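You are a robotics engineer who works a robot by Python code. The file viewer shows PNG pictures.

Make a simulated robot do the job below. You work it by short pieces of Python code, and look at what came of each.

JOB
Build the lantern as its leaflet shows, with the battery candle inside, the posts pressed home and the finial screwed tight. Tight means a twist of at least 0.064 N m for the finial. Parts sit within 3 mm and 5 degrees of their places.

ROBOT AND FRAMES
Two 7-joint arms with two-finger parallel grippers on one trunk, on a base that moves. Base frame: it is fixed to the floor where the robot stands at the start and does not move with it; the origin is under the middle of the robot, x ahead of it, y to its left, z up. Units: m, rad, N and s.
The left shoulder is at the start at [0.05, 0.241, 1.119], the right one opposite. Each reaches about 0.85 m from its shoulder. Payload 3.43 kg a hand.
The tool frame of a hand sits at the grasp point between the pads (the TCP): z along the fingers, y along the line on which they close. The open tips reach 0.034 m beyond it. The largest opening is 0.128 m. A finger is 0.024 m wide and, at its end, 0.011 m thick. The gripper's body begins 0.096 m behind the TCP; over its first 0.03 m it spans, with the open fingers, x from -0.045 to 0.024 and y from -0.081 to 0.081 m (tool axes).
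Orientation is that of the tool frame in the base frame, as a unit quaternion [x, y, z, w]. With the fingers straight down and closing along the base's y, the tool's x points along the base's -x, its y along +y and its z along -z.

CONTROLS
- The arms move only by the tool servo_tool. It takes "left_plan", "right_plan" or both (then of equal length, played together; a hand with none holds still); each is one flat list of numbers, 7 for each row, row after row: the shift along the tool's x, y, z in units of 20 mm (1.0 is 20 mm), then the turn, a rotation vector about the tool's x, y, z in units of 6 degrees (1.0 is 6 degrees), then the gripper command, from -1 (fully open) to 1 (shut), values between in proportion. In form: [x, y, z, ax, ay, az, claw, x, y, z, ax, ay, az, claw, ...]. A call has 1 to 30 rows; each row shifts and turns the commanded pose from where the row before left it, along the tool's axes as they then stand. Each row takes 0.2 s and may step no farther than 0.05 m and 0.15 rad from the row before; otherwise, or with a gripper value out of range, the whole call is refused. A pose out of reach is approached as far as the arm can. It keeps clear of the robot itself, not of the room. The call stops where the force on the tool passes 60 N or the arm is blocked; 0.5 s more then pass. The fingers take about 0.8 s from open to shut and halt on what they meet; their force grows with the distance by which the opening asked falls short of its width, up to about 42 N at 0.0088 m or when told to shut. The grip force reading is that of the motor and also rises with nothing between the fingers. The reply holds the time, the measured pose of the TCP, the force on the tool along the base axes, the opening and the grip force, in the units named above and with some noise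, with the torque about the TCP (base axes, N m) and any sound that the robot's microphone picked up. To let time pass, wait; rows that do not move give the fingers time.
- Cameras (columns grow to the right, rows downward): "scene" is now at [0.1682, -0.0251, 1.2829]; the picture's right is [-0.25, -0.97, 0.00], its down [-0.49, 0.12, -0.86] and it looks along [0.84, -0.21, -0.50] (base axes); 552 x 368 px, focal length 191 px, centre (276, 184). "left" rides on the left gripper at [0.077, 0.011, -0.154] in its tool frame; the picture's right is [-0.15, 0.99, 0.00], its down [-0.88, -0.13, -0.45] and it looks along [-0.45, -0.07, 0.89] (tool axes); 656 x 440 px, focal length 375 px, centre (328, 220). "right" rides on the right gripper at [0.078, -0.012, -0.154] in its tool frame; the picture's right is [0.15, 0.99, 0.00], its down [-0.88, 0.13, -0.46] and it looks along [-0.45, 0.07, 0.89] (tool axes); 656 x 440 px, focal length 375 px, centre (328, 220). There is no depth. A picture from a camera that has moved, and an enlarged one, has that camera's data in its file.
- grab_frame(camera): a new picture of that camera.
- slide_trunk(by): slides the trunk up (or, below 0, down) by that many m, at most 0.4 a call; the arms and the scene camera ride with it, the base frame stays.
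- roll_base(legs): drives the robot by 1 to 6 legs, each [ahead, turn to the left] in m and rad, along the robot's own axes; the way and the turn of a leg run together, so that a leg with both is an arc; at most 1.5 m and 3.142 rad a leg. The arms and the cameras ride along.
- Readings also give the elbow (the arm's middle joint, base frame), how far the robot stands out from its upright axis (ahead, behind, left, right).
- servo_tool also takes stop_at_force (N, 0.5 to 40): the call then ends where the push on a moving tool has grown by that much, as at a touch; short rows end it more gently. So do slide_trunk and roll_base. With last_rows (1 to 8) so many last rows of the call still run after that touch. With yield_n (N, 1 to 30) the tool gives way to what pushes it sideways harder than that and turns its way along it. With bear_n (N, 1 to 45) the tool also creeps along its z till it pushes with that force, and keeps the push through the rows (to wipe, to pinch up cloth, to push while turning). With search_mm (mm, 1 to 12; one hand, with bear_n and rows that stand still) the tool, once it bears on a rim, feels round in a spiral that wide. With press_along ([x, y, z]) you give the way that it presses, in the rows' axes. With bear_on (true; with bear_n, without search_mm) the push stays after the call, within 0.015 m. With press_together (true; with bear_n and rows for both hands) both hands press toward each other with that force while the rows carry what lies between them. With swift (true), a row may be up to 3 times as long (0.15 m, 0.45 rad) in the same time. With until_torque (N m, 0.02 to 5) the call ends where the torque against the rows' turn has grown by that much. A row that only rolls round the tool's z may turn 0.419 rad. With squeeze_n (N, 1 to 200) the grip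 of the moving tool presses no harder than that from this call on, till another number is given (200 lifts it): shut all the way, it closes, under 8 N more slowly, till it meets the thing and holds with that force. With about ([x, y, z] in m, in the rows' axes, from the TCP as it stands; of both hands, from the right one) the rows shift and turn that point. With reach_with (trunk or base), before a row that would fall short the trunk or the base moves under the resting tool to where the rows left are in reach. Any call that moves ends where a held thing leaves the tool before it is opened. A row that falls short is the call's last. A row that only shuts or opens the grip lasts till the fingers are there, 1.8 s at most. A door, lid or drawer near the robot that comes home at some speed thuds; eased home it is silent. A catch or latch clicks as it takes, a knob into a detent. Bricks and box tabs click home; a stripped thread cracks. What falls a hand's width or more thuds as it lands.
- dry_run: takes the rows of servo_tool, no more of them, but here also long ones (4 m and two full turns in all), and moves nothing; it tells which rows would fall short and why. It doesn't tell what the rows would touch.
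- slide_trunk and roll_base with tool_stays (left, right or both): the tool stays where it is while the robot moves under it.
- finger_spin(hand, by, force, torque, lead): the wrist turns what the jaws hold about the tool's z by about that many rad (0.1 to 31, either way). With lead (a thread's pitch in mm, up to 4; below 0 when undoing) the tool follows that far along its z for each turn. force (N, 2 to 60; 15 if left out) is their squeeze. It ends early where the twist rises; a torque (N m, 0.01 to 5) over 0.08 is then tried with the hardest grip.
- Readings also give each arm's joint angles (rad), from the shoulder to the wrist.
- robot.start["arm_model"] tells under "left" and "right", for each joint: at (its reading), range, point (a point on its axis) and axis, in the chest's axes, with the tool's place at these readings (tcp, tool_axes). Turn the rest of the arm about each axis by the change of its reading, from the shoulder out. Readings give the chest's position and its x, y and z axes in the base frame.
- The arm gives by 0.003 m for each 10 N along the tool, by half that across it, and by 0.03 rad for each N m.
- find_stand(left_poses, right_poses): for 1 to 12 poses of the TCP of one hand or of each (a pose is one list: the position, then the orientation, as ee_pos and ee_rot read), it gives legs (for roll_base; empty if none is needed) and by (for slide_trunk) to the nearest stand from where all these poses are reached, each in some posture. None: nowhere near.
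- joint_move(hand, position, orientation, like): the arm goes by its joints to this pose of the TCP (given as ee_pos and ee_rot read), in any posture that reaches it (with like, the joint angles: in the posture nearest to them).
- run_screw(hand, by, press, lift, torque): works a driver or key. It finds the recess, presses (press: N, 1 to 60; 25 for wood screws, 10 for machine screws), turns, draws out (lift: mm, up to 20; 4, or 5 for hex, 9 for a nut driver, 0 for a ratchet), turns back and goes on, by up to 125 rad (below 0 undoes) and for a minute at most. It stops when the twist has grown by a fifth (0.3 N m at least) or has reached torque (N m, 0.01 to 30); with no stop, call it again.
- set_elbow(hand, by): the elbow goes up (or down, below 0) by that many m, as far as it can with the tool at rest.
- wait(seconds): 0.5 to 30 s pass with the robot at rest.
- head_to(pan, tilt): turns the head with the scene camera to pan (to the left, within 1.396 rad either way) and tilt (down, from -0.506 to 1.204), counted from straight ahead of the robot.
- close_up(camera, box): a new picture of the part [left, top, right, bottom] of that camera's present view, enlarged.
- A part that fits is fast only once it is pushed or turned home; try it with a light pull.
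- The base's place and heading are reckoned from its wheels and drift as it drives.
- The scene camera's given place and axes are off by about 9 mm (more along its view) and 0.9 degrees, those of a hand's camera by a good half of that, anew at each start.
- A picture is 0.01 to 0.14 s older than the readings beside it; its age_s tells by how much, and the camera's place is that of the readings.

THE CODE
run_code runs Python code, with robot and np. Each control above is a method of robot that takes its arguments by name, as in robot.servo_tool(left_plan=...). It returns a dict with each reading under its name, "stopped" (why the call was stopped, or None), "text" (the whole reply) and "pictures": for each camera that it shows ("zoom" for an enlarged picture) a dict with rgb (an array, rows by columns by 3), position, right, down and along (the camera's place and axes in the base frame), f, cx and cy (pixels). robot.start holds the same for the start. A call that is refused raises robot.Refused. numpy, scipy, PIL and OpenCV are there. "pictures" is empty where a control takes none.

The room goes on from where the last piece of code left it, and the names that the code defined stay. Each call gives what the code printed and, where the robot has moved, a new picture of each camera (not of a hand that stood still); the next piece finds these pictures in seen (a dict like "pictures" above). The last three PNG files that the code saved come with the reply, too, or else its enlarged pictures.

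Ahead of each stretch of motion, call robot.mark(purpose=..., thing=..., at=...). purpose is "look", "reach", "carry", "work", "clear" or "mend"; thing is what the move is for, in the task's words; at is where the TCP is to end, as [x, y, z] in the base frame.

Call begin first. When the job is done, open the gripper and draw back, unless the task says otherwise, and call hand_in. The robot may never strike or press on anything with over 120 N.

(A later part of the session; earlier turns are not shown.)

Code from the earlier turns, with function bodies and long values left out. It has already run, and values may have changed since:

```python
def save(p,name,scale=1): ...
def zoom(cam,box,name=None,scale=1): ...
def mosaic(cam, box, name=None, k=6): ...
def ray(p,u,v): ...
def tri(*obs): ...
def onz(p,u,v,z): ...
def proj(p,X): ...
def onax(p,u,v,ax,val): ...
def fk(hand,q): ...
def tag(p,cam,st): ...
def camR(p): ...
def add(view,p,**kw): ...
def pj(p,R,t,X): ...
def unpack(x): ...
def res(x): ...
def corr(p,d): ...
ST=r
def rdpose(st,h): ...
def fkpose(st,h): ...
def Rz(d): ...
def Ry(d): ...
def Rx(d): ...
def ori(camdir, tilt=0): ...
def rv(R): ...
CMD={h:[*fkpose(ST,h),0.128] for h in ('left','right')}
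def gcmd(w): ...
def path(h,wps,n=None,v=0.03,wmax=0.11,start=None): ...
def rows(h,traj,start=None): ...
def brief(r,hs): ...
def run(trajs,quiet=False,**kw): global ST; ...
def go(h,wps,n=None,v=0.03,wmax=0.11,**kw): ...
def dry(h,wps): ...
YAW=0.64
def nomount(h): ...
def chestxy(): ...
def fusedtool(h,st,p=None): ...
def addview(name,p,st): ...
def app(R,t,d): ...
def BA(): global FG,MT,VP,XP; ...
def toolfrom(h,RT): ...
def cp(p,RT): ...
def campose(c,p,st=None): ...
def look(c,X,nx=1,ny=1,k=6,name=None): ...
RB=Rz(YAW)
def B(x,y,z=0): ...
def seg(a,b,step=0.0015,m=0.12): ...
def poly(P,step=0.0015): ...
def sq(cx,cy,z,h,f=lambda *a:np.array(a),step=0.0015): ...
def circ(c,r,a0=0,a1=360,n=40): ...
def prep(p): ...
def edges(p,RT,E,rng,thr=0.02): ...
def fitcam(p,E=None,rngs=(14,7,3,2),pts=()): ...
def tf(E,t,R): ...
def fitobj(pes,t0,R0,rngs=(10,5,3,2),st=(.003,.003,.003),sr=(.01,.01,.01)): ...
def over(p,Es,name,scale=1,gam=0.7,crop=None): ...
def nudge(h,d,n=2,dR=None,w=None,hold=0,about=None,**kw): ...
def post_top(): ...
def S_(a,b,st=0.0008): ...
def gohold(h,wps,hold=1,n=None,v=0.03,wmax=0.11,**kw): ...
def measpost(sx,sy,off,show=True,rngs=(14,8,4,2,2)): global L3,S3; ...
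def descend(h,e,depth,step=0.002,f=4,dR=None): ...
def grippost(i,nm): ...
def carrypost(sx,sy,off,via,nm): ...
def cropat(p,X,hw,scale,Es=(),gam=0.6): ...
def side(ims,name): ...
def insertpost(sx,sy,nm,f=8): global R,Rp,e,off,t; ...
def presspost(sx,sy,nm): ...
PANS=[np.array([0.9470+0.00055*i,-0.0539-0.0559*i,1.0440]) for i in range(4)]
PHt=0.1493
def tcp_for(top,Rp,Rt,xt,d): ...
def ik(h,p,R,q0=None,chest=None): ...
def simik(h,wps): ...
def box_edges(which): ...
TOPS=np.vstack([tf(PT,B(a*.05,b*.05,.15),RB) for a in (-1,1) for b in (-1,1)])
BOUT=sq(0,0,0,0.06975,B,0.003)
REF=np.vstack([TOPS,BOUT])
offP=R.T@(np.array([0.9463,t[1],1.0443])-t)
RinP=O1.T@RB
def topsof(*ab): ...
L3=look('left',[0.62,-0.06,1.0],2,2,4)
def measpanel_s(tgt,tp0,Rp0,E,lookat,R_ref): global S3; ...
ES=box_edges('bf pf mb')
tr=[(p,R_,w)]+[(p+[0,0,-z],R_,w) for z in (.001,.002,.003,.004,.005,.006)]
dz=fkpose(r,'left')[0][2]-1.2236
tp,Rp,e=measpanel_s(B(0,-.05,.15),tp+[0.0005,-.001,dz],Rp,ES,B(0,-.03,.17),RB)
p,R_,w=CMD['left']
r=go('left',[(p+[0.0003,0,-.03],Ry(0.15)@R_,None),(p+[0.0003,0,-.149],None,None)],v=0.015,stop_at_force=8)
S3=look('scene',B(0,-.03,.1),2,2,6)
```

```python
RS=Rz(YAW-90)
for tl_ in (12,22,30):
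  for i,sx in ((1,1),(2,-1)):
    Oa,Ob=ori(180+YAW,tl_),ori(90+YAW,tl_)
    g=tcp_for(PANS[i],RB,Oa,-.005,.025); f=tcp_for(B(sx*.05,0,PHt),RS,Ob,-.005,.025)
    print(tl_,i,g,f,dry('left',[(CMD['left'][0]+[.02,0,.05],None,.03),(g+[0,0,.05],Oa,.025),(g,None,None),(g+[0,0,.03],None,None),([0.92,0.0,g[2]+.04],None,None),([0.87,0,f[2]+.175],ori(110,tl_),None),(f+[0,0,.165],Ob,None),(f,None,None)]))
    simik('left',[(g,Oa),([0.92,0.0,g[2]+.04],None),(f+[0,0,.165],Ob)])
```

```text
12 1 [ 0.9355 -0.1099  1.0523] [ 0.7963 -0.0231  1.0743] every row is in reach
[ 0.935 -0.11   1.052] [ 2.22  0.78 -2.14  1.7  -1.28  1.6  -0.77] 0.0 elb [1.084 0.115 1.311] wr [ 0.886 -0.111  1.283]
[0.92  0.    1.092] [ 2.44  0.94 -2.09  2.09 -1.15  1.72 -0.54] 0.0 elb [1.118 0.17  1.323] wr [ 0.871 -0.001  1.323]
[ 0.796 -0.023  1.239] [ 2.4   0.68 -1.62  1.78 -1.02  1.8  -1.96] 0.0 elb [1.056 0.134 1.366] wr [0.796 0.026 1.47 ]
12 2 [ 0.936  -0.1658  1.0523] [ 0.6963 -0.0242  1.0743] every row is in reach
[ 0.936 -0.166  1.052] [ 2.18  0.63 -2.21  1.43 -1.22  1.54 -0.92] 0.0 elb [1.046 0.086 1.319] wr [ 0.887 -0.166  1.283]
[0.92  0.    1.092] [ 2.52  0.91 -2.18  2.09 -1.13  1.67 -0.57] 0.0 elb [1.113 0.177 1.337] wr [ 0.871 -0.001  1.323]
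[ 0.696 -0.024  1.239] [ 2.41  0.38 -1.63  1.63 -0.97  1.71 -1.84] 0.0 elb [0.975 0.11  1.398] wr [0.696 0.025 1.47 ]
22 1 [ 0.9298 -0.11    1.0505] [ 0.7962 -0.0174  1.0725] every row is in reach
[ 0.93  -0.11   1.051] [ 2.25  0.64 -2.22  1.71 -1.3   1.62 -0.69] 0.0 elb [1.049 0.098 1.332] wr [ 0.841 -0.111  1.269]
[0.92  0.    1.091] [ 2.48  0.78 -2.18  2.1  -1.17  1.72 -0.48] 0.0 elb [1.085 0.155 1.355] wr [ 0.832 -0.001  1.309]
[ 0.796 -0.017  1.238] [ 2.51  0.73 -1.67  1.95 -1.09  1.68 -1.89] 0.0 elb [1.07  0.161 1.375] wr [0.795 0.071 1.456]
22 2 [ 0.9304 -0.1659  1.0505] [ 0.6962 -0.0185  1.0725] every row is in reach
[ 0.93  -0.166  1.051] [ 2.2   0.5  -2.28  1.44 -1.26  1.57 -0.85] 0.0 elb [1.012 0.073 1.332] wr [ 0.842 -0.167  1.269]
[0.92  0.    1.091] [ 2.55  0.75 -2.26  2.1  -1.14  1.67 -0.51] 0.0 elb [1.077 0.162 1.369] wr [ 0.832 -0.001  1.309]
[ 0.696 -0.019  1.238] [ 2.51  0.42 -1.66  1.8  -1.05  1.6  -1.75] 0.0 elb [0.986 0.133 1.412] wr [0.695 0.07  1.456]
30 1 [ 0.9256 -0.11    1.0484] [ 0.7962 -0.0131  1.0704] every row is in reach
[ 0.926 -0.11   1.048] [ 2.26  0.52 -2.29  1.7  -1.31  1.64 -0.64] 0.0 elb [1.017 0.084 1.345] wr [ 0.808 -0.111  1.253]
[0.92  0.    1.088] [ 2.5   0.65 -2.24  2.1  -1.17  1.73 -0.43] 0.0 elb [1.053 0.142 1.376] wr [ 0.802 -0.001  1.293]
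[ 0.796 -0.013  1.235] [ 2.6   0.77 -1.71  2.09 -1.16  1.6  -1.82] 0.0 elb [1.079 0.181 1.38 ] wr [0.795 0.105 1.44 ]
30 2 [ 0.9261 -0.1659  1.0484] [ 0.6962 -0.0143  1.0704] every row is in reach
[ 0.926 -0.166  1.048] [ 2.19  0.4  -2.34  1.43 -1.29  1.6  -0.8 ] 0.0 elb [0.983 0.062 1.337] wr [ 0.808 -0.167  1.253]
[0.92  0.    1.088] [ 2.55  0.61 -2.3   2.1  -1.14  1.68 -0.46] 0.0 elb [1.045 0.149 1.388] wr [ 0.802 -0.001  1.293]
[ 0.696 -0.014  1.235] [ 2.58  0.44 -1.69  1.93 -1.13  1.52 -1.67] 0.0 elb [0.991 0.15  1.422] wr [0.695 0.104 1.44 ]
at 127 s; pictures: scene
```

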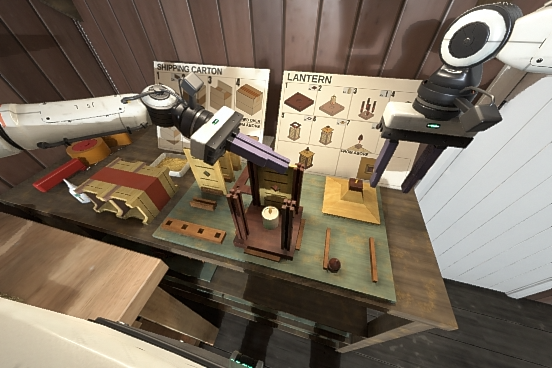

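```python
Oa,Ob=ori(180+YAW,12),ori(90+YAW,12)
CMD['left'][0]=fusedtool('left',ST)[0]+[.0005,0,-.001]
p,R_,w=CMD['left']
robot.mark(purpose='clear',thing='first panel',at=list(p+[.01,0,.038]))
run({'left':[(p,R_,0.022)]},quiet=True)
g=tcp_for(PANS[1],RB,Oa,-.005,.025)
robot.mark(purpose='reach',thing='second panel',at=list(g))
gohold('left',[(p+[.01,0,.038],None,None),([0.85,-0.097,1.117],ori(180+YAW,-45),None),(g+[0,0,.037],Oa,.024)],wmax=0.12)
def measholder(i):
    global L3,S3
    L3=look('left',PANS[i]+[-.03,0,-.02],2,2,3)
    FR=np.vstack([poly([XP['f_'+k] for k in ('mp','pp','pm','mm')],.002),poly([XP['i_'+k] for k in ('mp','pp','pm','mm')],.002)]); fitcam(L3,FR,rngs=(8,4,2))
    S3=look('scene',[0.85,-0.07,1.0],2,2,6); fitcam(S3,REF,rngs=(5,3,2))
    EH=box_edges('tf tb tm tp mb mf'); ES=box_edges('tf tb pf mb')
    tp,Rp=fitobj([(L3,EH),(S3,ES)],PANS[i],RB,rngs=(8,4,2),st=(.001,.001,.0003))
    t,R=toolfrom('left',L3['RT']); print('panel',tp,'tool',t,rv(R@CMD['left'][1].T))
    over(L3,[FR,tf(EH,tp,Rp)],'a.png'); return t,R,tp,Rp
t,R,tp,Rp=measholder(1)
```

```text
left cmd [ 0.9355 -0.1099  1.0893] rd [0.9349, -0.1113, 1.0907] fk [ 0.934  -0.111   1.0901] drot [-0.22  0.08 -0.43] F [0.2, 0.2, 0.5] M [0.02, -0.01, 0.01] w 0.0218 0.1 q [2.178, 0.798, -1.962, 1.655, -1.306, 1.747, -0.787] elb [1.0885, 0.1141, 1.3049]
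stopped None chest [0.6398, 0.362, 1.1789] ["left joints allow a turn about the tool's z of: [2.269, -3.84]"]
left fit [-0.44  0.08  0.25 -0.05  0.3   1.21] inl 90 of 398 med 0.49
scene fit [ 1.05  1.29  1.69 -0.58  0.68  0.38] inl 599 of 760 med 0.47
obj [-0.21 -0.68  0.01] [ 0.18 -0.18  0.69] inl 239 of 392
panel [ 0.9473 -0.1105  1.044 ] tool [ 0.9367 -0.1113  1.0899] [-0.1316  0.029  -0.4551]
at 131 s; pictures: scene, left, a.png
```

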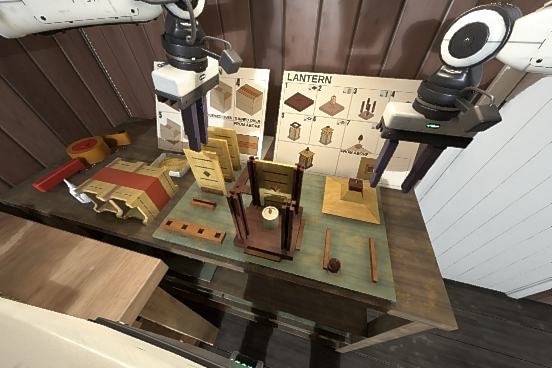

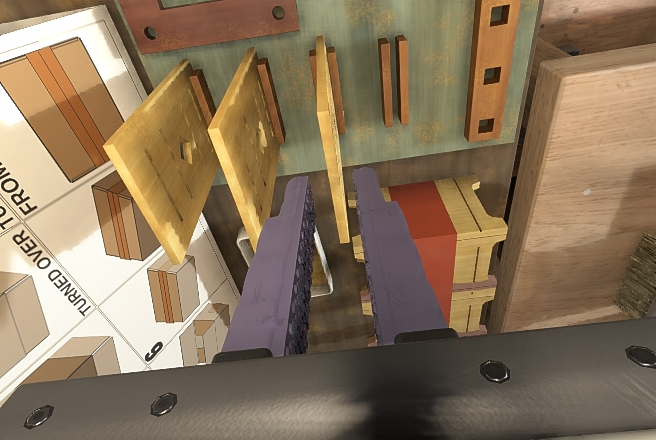

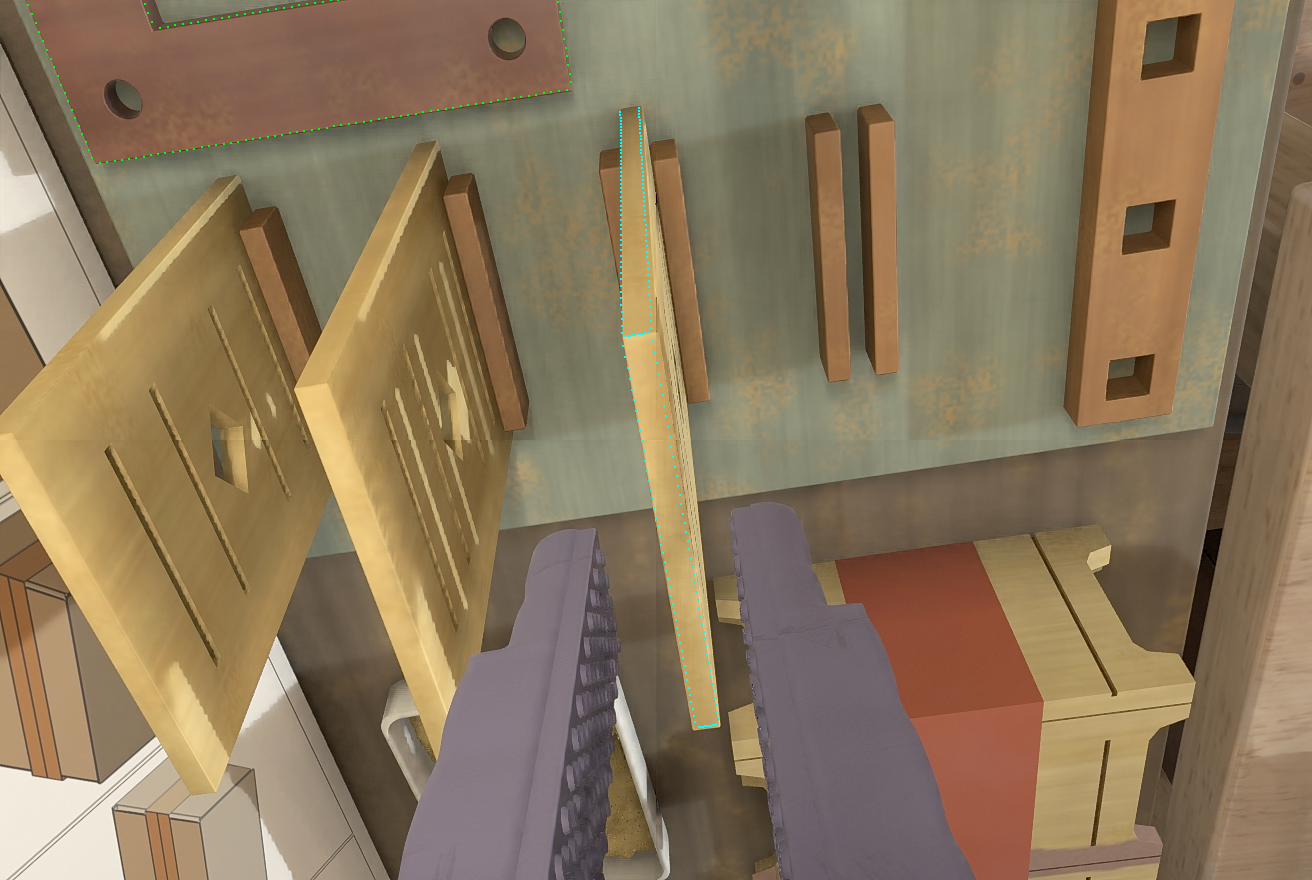

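```python
PTh=0.0056;PW=0.0888
def fetchside(i,sx,nm):
    global offP,RinP
    CMD['left'][:2]=t,R
    g=tcp_for(tp,RB,Oa,-.005,.025)
    gohold('left',[(g,Oa,0.018)],v=0.018)
    r=go('left',[(None,None,0.0)],n=1,squeeze_n=200)
    assert 0.003<r['left_gripper_width']<0.007
    tt,RR=fusedtool('left',ST); tt=(tt+[.0012,0,-.0007]+g)/2; CMD['left'][0]=tt
    offP=Oa.T@(np.array([tp[0],tt[1],tp[2]])-tt); offP[1]=0; RinP=Oa.T@RB
    f=B(sx*.05,0,PHt)-Ob@offP
    robot.mark(purpose='carry',thing=nm,at=list(f))
    wp=[(tt+[0,0,.026],None,None),([0.925,-0.03,1.095],ori(165,12),None),([0.895,-0.008,1.19],ori(125,12),None),([0.855,-0.015,f[2]+.172],ori(100,12),None),(f+[0.018,0,.168],Ob,None),(f+[0,0,.161],Ob,None)]
    return gohold('left',wp,v=0.028,wmax=0.125)
def measside(sx,show=True):
    global L3,S3,offP,RinP
    L3=look('left',B(sx*.025,0.03,.16),2,2,3.5); fitcam(L3,np.vstack([topsof((sx,1),(-sx,1),(-sx,-1)),BOUT]),rngs=(10,5,3,2))
    S3=look('scene',B(sx*.02,0,.16),2,2,6); fitcam(S3,REF,rngs=(5,3,2))
    t,R=toolfrom('left',L3['RT'])
    EH=box_edges('tm em mb mf'); ES=box_edges('bb pb mf em' if sx>0 else 'mf mb em')
    tp,Rp=fitobj([(L3,EH),(S3,ES)],t+R@offP,R@RinP,rngs=(10,5,3,2),st=(.0005,.001,.001),sr=(.005,.005,.003))
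    e=tp+Rp@[0,0,-PHt]-B(sx*.05,0,.15); offP=R.T@(tp-t); RinP=R.T@Rp
    print('tool',t,rv(R@Ob.T),'off',offP,'tilt',rv(Rp@RS.T),'foot err',e*1000)
    if show: over(L3,[TOPS[::2],BOUT,tf(EH,tp,Rp)],'a.png');over(S3,[TOPS[::2],BOUT,tf(ES,tp,Rp)],'b.png')
    return t,R,tp,Rp,e
fetchside(1,1,'second panel')
t,R,tp,Rp,e=measside(1)
```

```text
left cmd [ 0.9353 -0.1106  1.0523] rd [0.9336, -0.1117, 1.0531] fk [ 0.9323 -0.1116  1.0531] drot [0.32 0.36 0.16] F [0.4, 0.1, 0.5] M [0.02, 0.03, -0.01] w 0.0191 0.0 q [2.112, 0.81, -1.979, 1.689, -1.344, 1.684, -0.752] elb [1.0914, 0.1037, 1.29]
stopped None chest [0.6399, 0.362, 1.1789] ["left joints allow a turn about the tool's z of: [2.269, -3.84]"]
left cmd [ 0.9353 -0.1106  1.0523] rd [0.9337, -0.1117, 1.053] fk [ 0.9323 -0.1116  1.0531] drot [0.32 0.36 0.16] F [-0.2, 0.6, -0.5] M [0.02, 0.02, -0.01] w 0.0047 42.1 q [2.112, 0.81, -1.979, 1.689, -1.344, 1.684, -0.752] elb [1.0874, 0.1069, 1.2912]
stopped None chest [0.6399, 0.362, 1.1789] ['left_mean force: [-0.06, 0.11, -0.04]', 'right_mean force: [0.2, -0.03, 0.21]', "left joints allow a turn about the tool's z of: [2.269, -3.84]"]
left cmd [ 0.7963 -0.0228  1.2353] rd [0.7953, -0.0234, 1.236] fk [ 0.7944 -0.0236  1.2354] drot [0.37 0.2  0.1 ] F [-0.4, -0.1, -0.1] M [0.04, -0.01, -0.02] w 0.0047 41.8 q [2.405, 0.674, -1.627, 1.784, -1.011, 1.792, -1.955] elb [1.058, 0.1325, 1.3638]
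stopped None chest [0.6399, 0.362, 1.178] ["left joints allow a turn about the tool's z of: [1.047, -5.236]"]
left fit [-3.09 -4.42  1.54  1.14 -1.21  0.29] inl 452 of 616 med 0.48
scene fit [ 0.87  0.86  2.08 -0.43  0.67  0.4 ] inl 526 of 760 med 0.47
obj [-0.33 -0.08 -0.18] [-0.23 -0.23  0.03] inl 221 of 273
tool [ 0.7959 -0.0231  1.2355] [ 0.2309  0.3576 -0.1545] off [-0.0103 -0.0003  0.0109] tilt [-0.0012  0.1234 -0.127 ] foot err [-1.0777 -0.2939 10.9716]
at 137 s; pictures: scene, left, a.png, b.png
```

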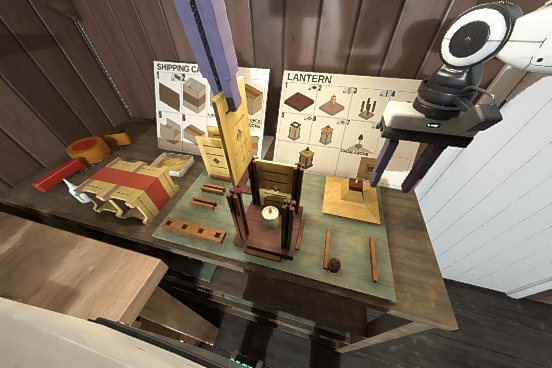

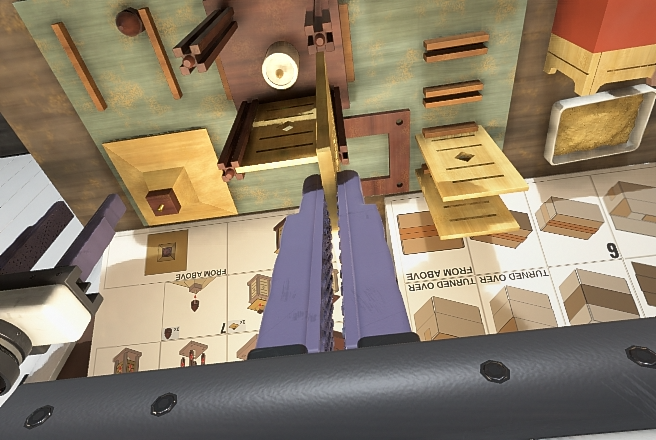

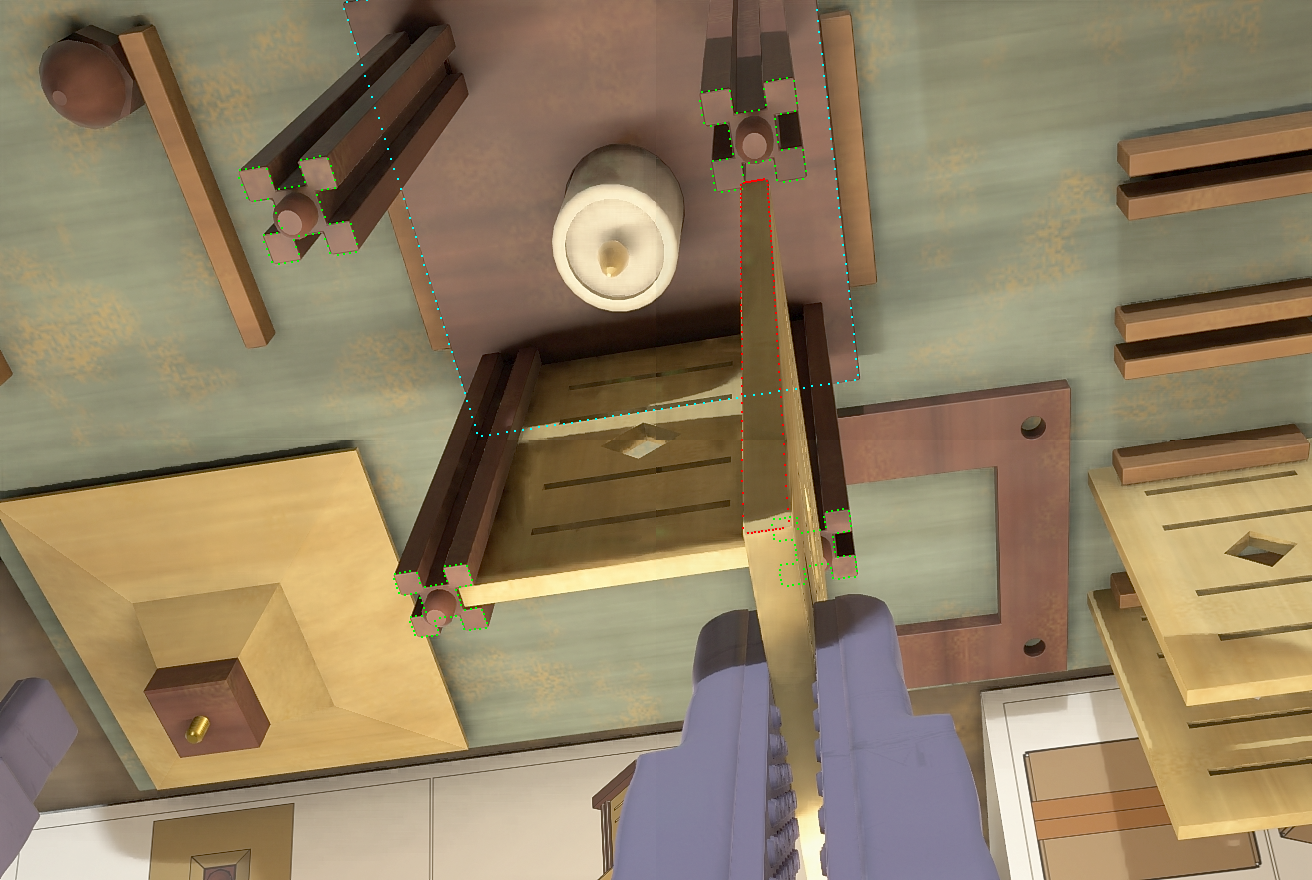

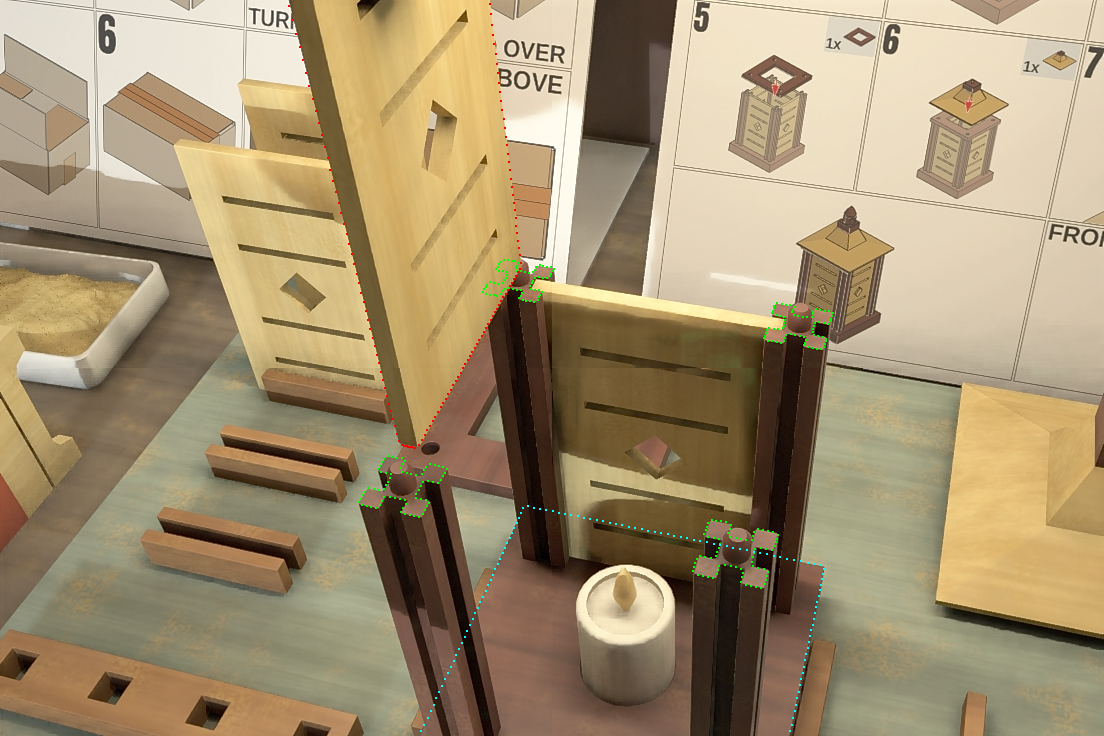

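```python
r=nudge('left',[-e[0],-e[1],-e[2]+.002],n=3,hold=1,stop_at_force=4)
t,R,tp,Rp,e=measside(1,False)
side([cropat(L3,B(.05,.047,.152),60,5,gam=.6),cropat(S3,B(.05,.047,.152),40,7.5,gam=.6)],'a.png')
```

```text
left cmd [ 0.7973 -0.0225  1.2263] rd [0.7947, -0.0229, 1.228] fk [ 0.7942 -0.0236  1.2278] drot [0.28 0.09 0.13] F [-0.3, 0.3, -0.1] M [0.03, 0.01, -0.03] w 0.0047 42.4 q [2.395, 0.681, -1.63, 1.808, -1.021, 1.778, -1.944] elb [1.0561, 0.1315, 1.3625]
stopped None chest [0.6399, 0.362, 1.178] ["left joints allow a turn about the tool's z of: [1.047, -5.236]"]
left fit [-0.91 -4.39  1.68  1.24 -0.55  0.39] inl 482 of 616 med 0.47
scene fit [ 0.92  1.62  1.93 -0.63  0.7   0.46] inl 518 of 760 med 0.45
obj [ 0.09  0.03 -0.22] [-0.01  0.06 -0.04] inl 233 of 273
tool [ 0.7959 -0.0232  1.2275] [ 0.311   0.3122 -0.1139] off [-0.0103 -0.0002  0.0111] tilt [ 0.0647  0.1414 -0.1218] foot err [-1.0137 -0.2481  2.7634]
at 138 s; pictures: scene, left, a.png
```

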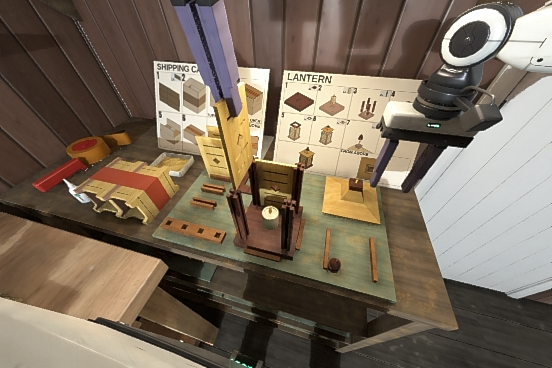

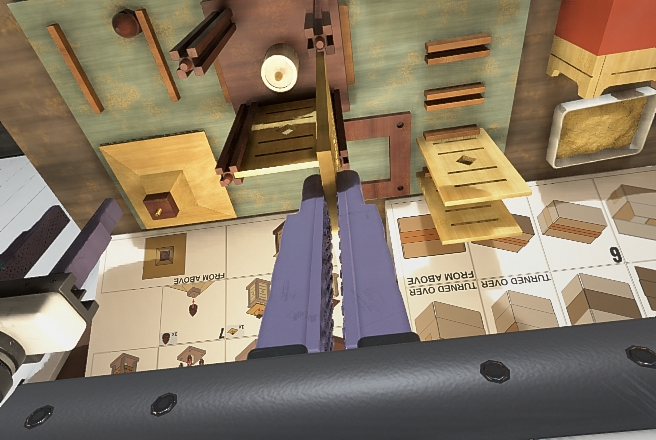

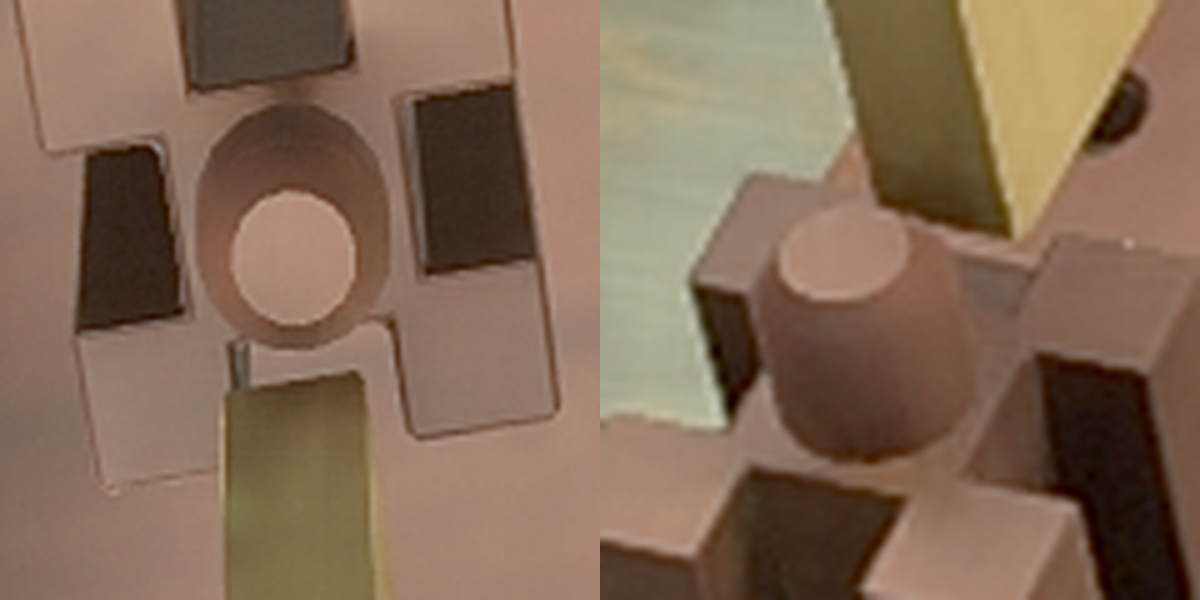

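```python
def enter(h,e,depth=0.005,k=0.9,f=4):
    p,R_,w=CMD[h]; p=p+[-k*e[0],-k*e[1],0]; D=e[2]+depth; n=int(np.ceil(D/0.0015))
    r=run({h:[(p,R_,w)]+[(p+[0,0,-D*i/n],R_,w) for i in range(1,n+1)]},stop_at_force=f); CMD[h][1]=R_; return r
r=enter('left',e)
t,R,tp,Rp,e=measside(1,False)
side([cropat(L3,B(.05,.047,.152),60,5,gam=.6),cropat(S3,B(.05,.047,.152),40,7.5,gam=.6)],'a.png')
```

```text
left cmd [ 0.7982 -0.0223  1.2186] rd [0.7975, -0.0233, 1.2204] fk [ 0.7956 -0.0226  1.2203] drot [0.23 0.21 0.14] F [-0.5, 0.6, 0.7] M [0.02, 0.03, 0.0] w 0.0047 42.0 q [2.384, 0.696, -1.63, 1.836, -1.03, 1.765, -1.934] elb [1.0645, 0.1344, 1.36]
stopped None chest [0.6399, 0.362, 1.178] ["left joints allow a turn about the tool's z of: [1.047, -5.236]"]
left fit [-0.16 -3.55  1.76  0.73 -1.    0.21] inl 447 of 616 med 0.52
scene fit [ 1.24  1.23  1.86 -0.57  0.73  0.95] inl 539 of 760 med 0.47
obj [0.11 0.15 0.25] [-0.02  0.01  0.08] inl 223 of 273
tool [ 0.7974 -0.0223  1.2198] [ 0.2573  0.402  -0.1095] off [-0.0102 -0.0001  0.0108] tilt [-0.0089  0.2403 -0.0369] foot err [ 0.2798  0.6693 -4.6982]
at 140 s; pictures: scene, left, a.png
```

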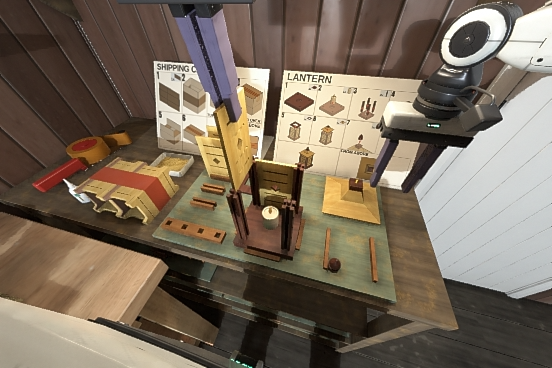

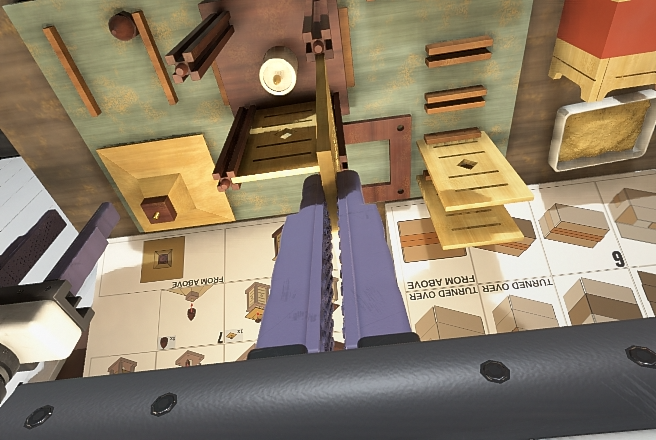

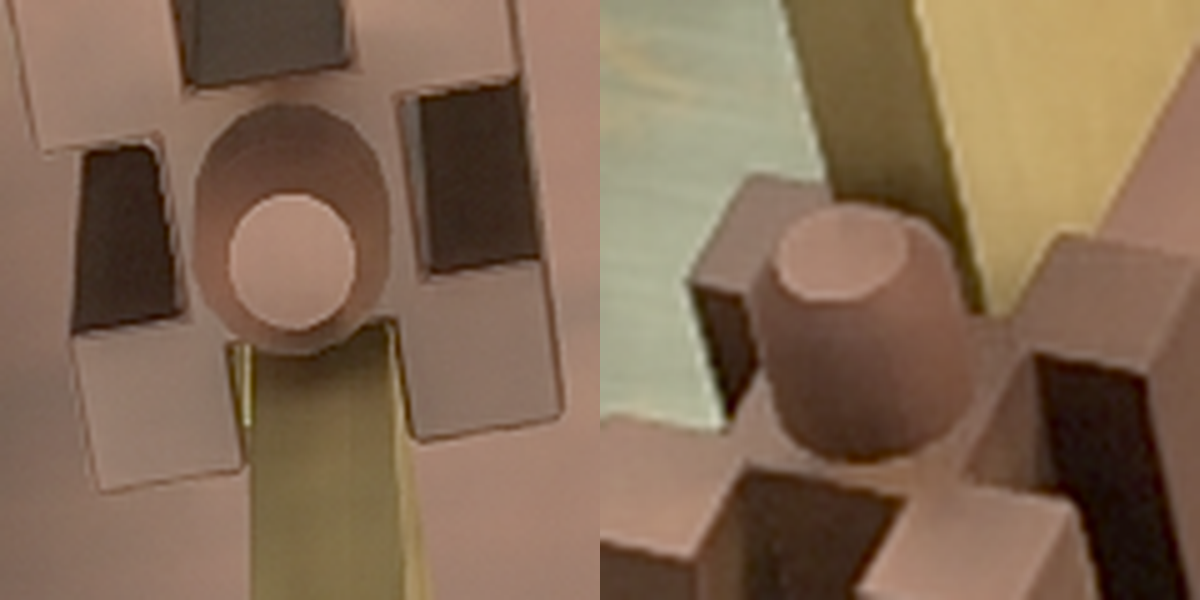

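```python
def slide(top_t,Rref):
    p,R_,w=CMD['left']; d=top_t-tp; Rn=Rref@Rp.T@R_
    r=go('left',[(p+[d[0]*.8,d[1]*.8,-.03],Rn,None),(p+[d[0]*.8,d[1]*.8,d[2]-.004],None,None)],v=0.015,stop_at_force=8)
    CMD['left'][0]=fusedtool('left',ST)[0]+[.0012,0,-.0007]; print('travel',CMD['left'][0][2]-t[2],'wanted',d[2]); return r
r=slide(B(.05,0,PHt),RS)
```

```text
left cmd [ 0.7978 -0.0221  1.0744] rd [0.7966, -0.0218, 1.0749] fk [ 0.7978 -0.0221  1.0744] drot [0. 0. 0.] F [-0.2, -0.3, 1.5] M [-0.02, 0.03, -0.04] w 0.0047 42.0 q [2.169, 0.787, -1.772, 2.168, -1.3, 1.491, -1.773] elb [1.0837, 0.1104, 1.3082]
stopped stopped in row 12 (left hand): the force on the tool changed by as much as was asked; the commanded pose now lies on the row's line, as far along as the tool got chest [0.6423, 0.3624, 1.1795] ["left joints allow a turn about the tool's z of: [1.222, -5.061]", "stopped in row 12 (left hand): the force on the tool changed by as much as was asked; the commanded pose now lies on the row's line, as far along as the tool got"]
travel -0.14585211076868365 wanted -0.14530043671568138
at 147 s; pictures: scene, left
```

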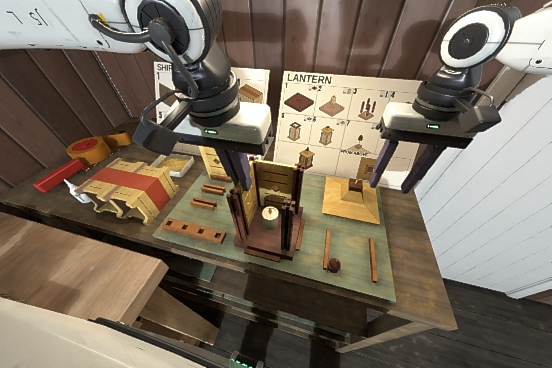

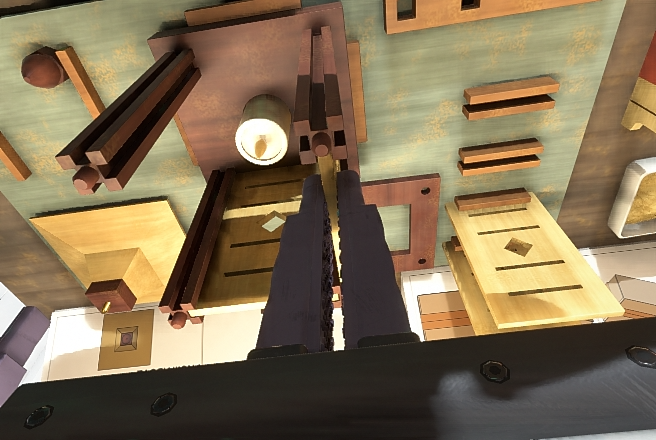

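```python
p,R_,w=CMD['left']
robot.mark(purpose='clear',thing='second panel',at=list(p+[0,0,.038]))
run({'left':[(p,R_,0.022)]},quiet=True)
PANS[2][1]-=0.0007;PANS[3][1]-=0.0007
g=tcp_for(PANS[2],RB,Oa,-.005,.025)
robot.mark(purpose='reach',thing='third panel',at=list(g))
gohold('left',[(p+[0.002,0,.038],None,None),([0.85,-0.04,1.108],ori(115,12),None),([0.905,-0.11,1.091],ori(160,12),None),(g+[0,0,.037],Oa,.024)],wmax=0.125)
t,R,tp,Rp=measholder(2)
```

```text
left cmd [ 0.936  -0.1665  1.0893] rd [0.9333, -0.1658, 1.0916] fk [ 0.9342 -0.166   1.0917] drot [ 0.1  -0.2   0.02] F [-0.7, 0.3, -0.9] M [-0.01, -0.02, 0.03] w 0.0245 0.0 q [2.126, 0.646, -2.002, 1.374, -1.299, 1.719, -0.923] elb [1.0495, 0.0819, 1.3069]
stopped None chest [0.6423, 0.3625, 1.1796] ["left joints allow a turn about the tool's z of: [2.094, -4.014]"]
left fit [-0.54  0.33 -0.43  0.17  1.06  0.8 ] inl 82 of 398 med 0.09
scene fit [ 1.64 -0.09 -0.59  0.14  1.07  0.56] inl 546 of 760 med 0.46
obj [ 0.26  0.18 -0.15] [0.12 0.04 0.08] inl 335 of 394
panel [ 0.9484 -0.1662  1.0439] tool [ 0.9349 -0.1664  1.0917] [ 0.1681 -0.2561  0.0656]
at 151 s; pictures: scene, left, a.png
```

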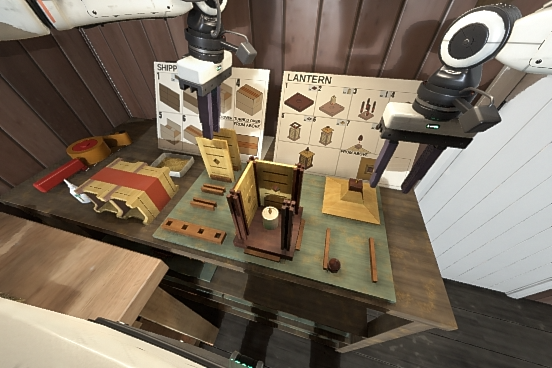

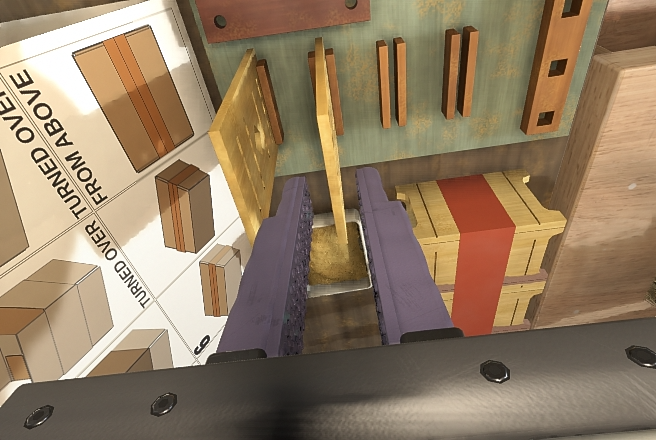

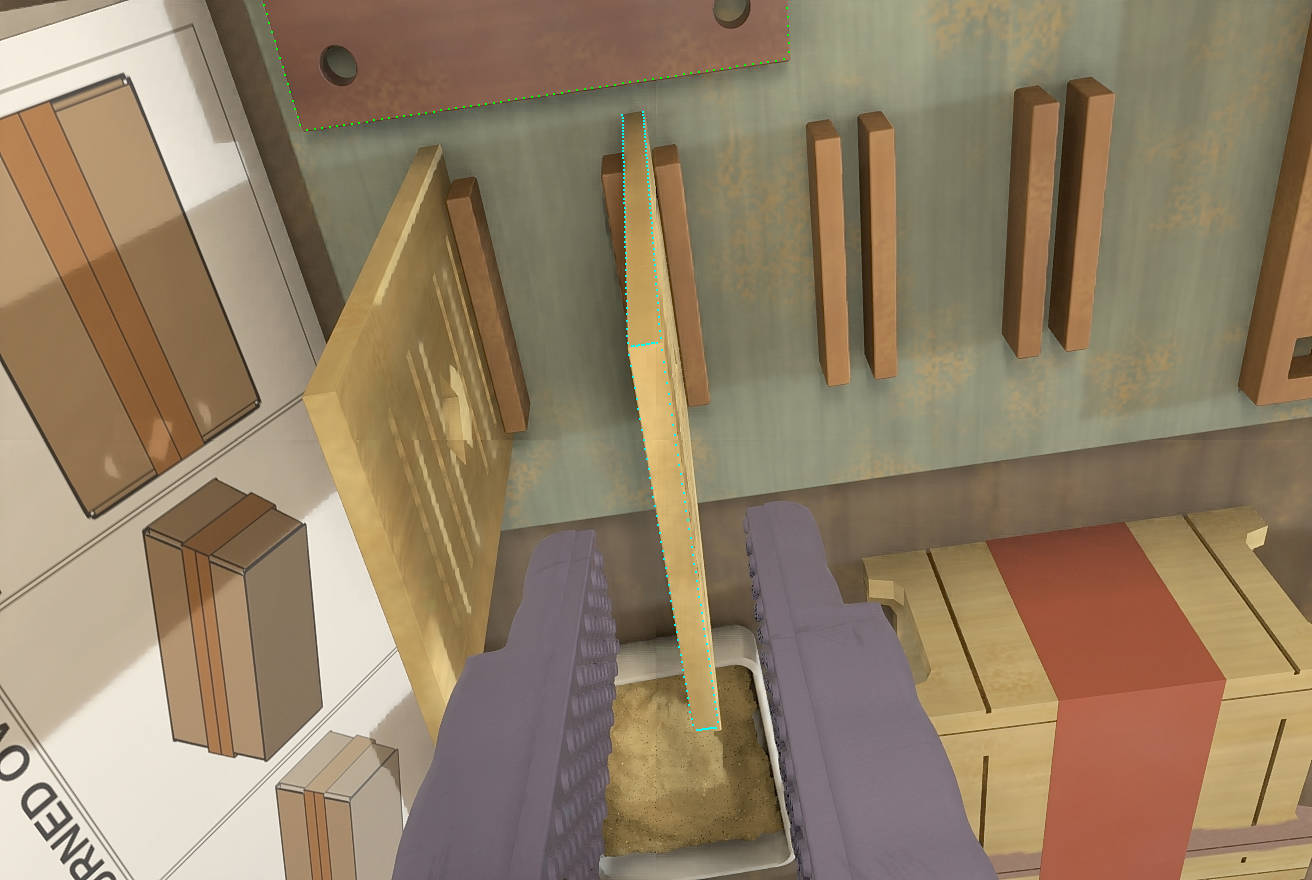

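```python
fetchside(2,-1,'third panel')
t,R,tp,Rp,e=measside(-1)
```

```text
left cmd [ 0.9363 -0.1664  1.0521] rd [0.9336, -0.1663, 1.0506] fk [ 0.9334 -0.1668  1.0523] drot [-0.1   0.15  0.09] F [0.0, 0.0, -1.0] M [0.03, 0.02, -0.01] w 0.0188 0.2 q [2.08, 0.672, -2.042, 1.435, -1.325, 1.627, -0.888] elb [1.0568, 0.0795, 1.2959]
stopped None chest [0.6402, 0.3616, 1.1816] ["left joints allow a turn about the tool's z of: [2.094, -4.014]"]
left cmd [ 0.9363 -0.1664  1.0521] rd [0.9336, -0.1661, 1.0506] fk [ 0.9332 -0.1666  1.0519] drot [-0.04  0.15  0.09] F [0.6, -0.2, 0.4] M [0.0, 0.02, -0.01] w 0.0047 42.0 q [2.079, 0.672, -2.042, 1.435, -1.325, 1.627, -0.888] elb [1.0568, 0.0795, 1.2959]
stopped None chest [0.64, 0.3616, 1.1816] ['left_mean force: [0.15, -0.09, 0.0]', 'right_mean force: [-0.05, -0.28, -0.16]', "left joints allow a turn about the tool's z of: [2.094, -4.014]"]
left cmd [ 0.6963 -0.0236  1.2345] rd [0.6924, -0.0241, 1.2368] fk [ 0.6931 -0.0246  1.2372] drot [-0.35  0.21  0.26] F [0.1, -0.9, -0.1] M [0.01, -0.03, 0.0] w 0.0047 42.3 q [2.424, 0.38, -1.653, 1.649, -0.969, 1.684, -1.833] elb [0.9754, 0.1103, 1.4019]
stopped None chest [0.64, 0.3616, 1.1813] ["left joints allow a turn about the tool's z of: [1.222, -5.236]"]
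left fit [-0.05 -0.3   0.09  0.77 -1.28  1.  ] inl 429 of 616 med 0.47
scene fit [ 2.34 -0.54 -0.92  0.09  1.3   0.95] inl 488 of 760 med 0.48
obj [-0.1   1.    2.75] [-0.26 -0.15  0.  ] inl 211 of 229
tool [ 0.6943 -0.0238  1.2352] [-0.3255  0.2353  0.2182] off [-0.0104 -0.0001  0.007 ] tilt [-0.5856  0.0817  0.2216] foot err [-2.2799 -0.796  14.5807]
at 159 s; pictures: scene, left, a.png, b.png
```

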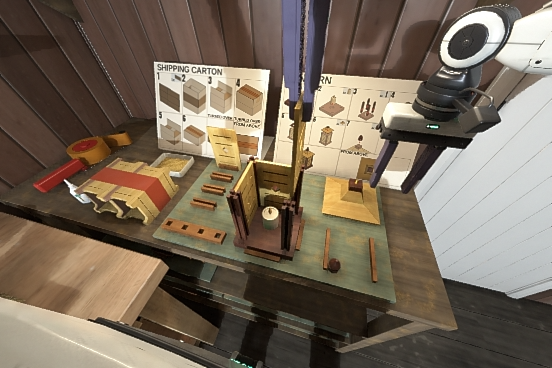

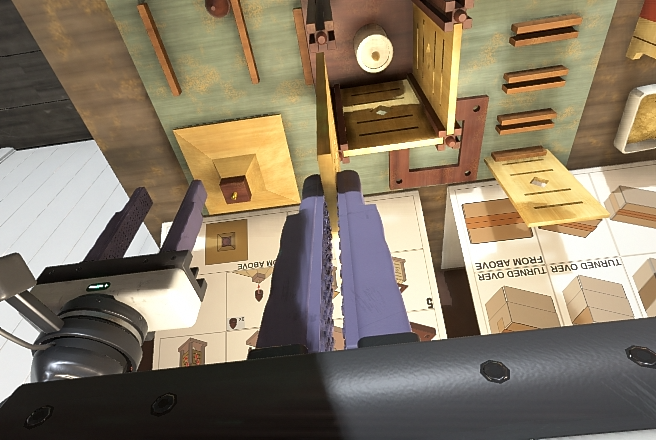

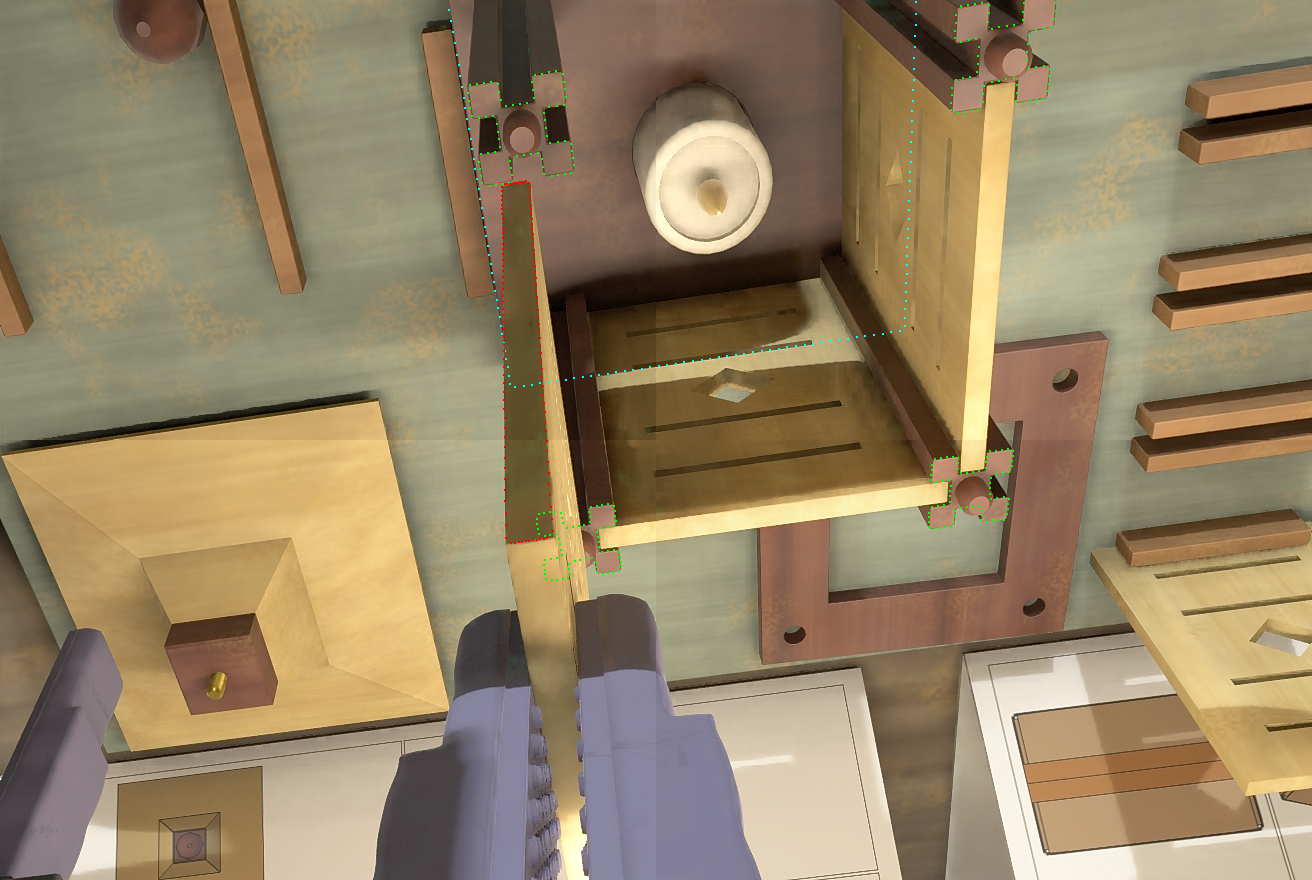

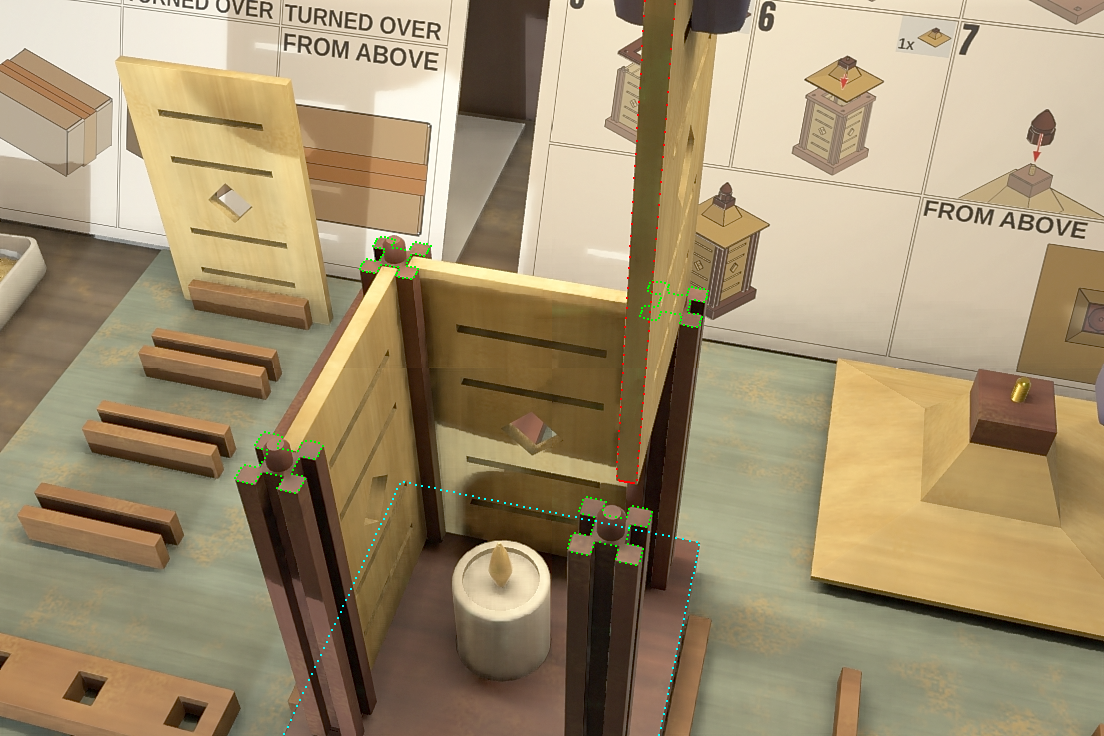

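```python
foot=tp+Rp@[0,0,-PHt]
r=nudge('left',[-e[0],-e[1],-e[2]+.0025],n=3,hold=1,dR=Rx(.45)@Rz(-.2),about=foot+CMD['left'][0]-t,stop_at_force=4)
t,R,tp,Rp,e=measside(-1,False)
side([cropat(L3,B(-.05,.047,.152),60,5,gam=.6),cropat(S3,B(-.05,.047,.152),40,7.5,gam=.6)],'a.png')
```

```text
left cmd [ 0.6986 -0.024   1.2225] rd [0.6979, -0.0234, 1.2245] fk [ 0.6968 -0.0247  1.2242] drot [-0.12  0.28  0.06] F [-0.4, 0.4, 0.3] M [0.0, 0.03, -0.04] w 0.0047 42.3 q [2.402, 0.4, -1.658, 1.686, -0.979, 1.665, -1.829] elb [0.9834, 0.1095, 1.3974]
stopped None chest [0.6401, 0.3616, 1.1813] ["left joints allow a turn about the tool's z of: [1.222, -5.236]"]
left fit [ 2.24 -0.14 -0.35 -0.32 -0.4   1.01] inl 452 of 616 med 0.48
scene fit [ 2.98  0.15 -0.61  0.07  1.53  0.71] inl 500 of 760 med 0.45
obj [0.2  1.86 3.7 ] [-0.42  0.06 -0.01] inl 219 of 229
tool [ 0.6976 -0.0243  1.223 ] [ 0.4007  0.2088 -0.1756] off [-0.0094  0.0001  0.003 ] tilt [-0.2811  0.118  -0.1793] foot err [1.0417 1.4687 5.9304]
at 160 s; pictures: scene, left, a.png
```

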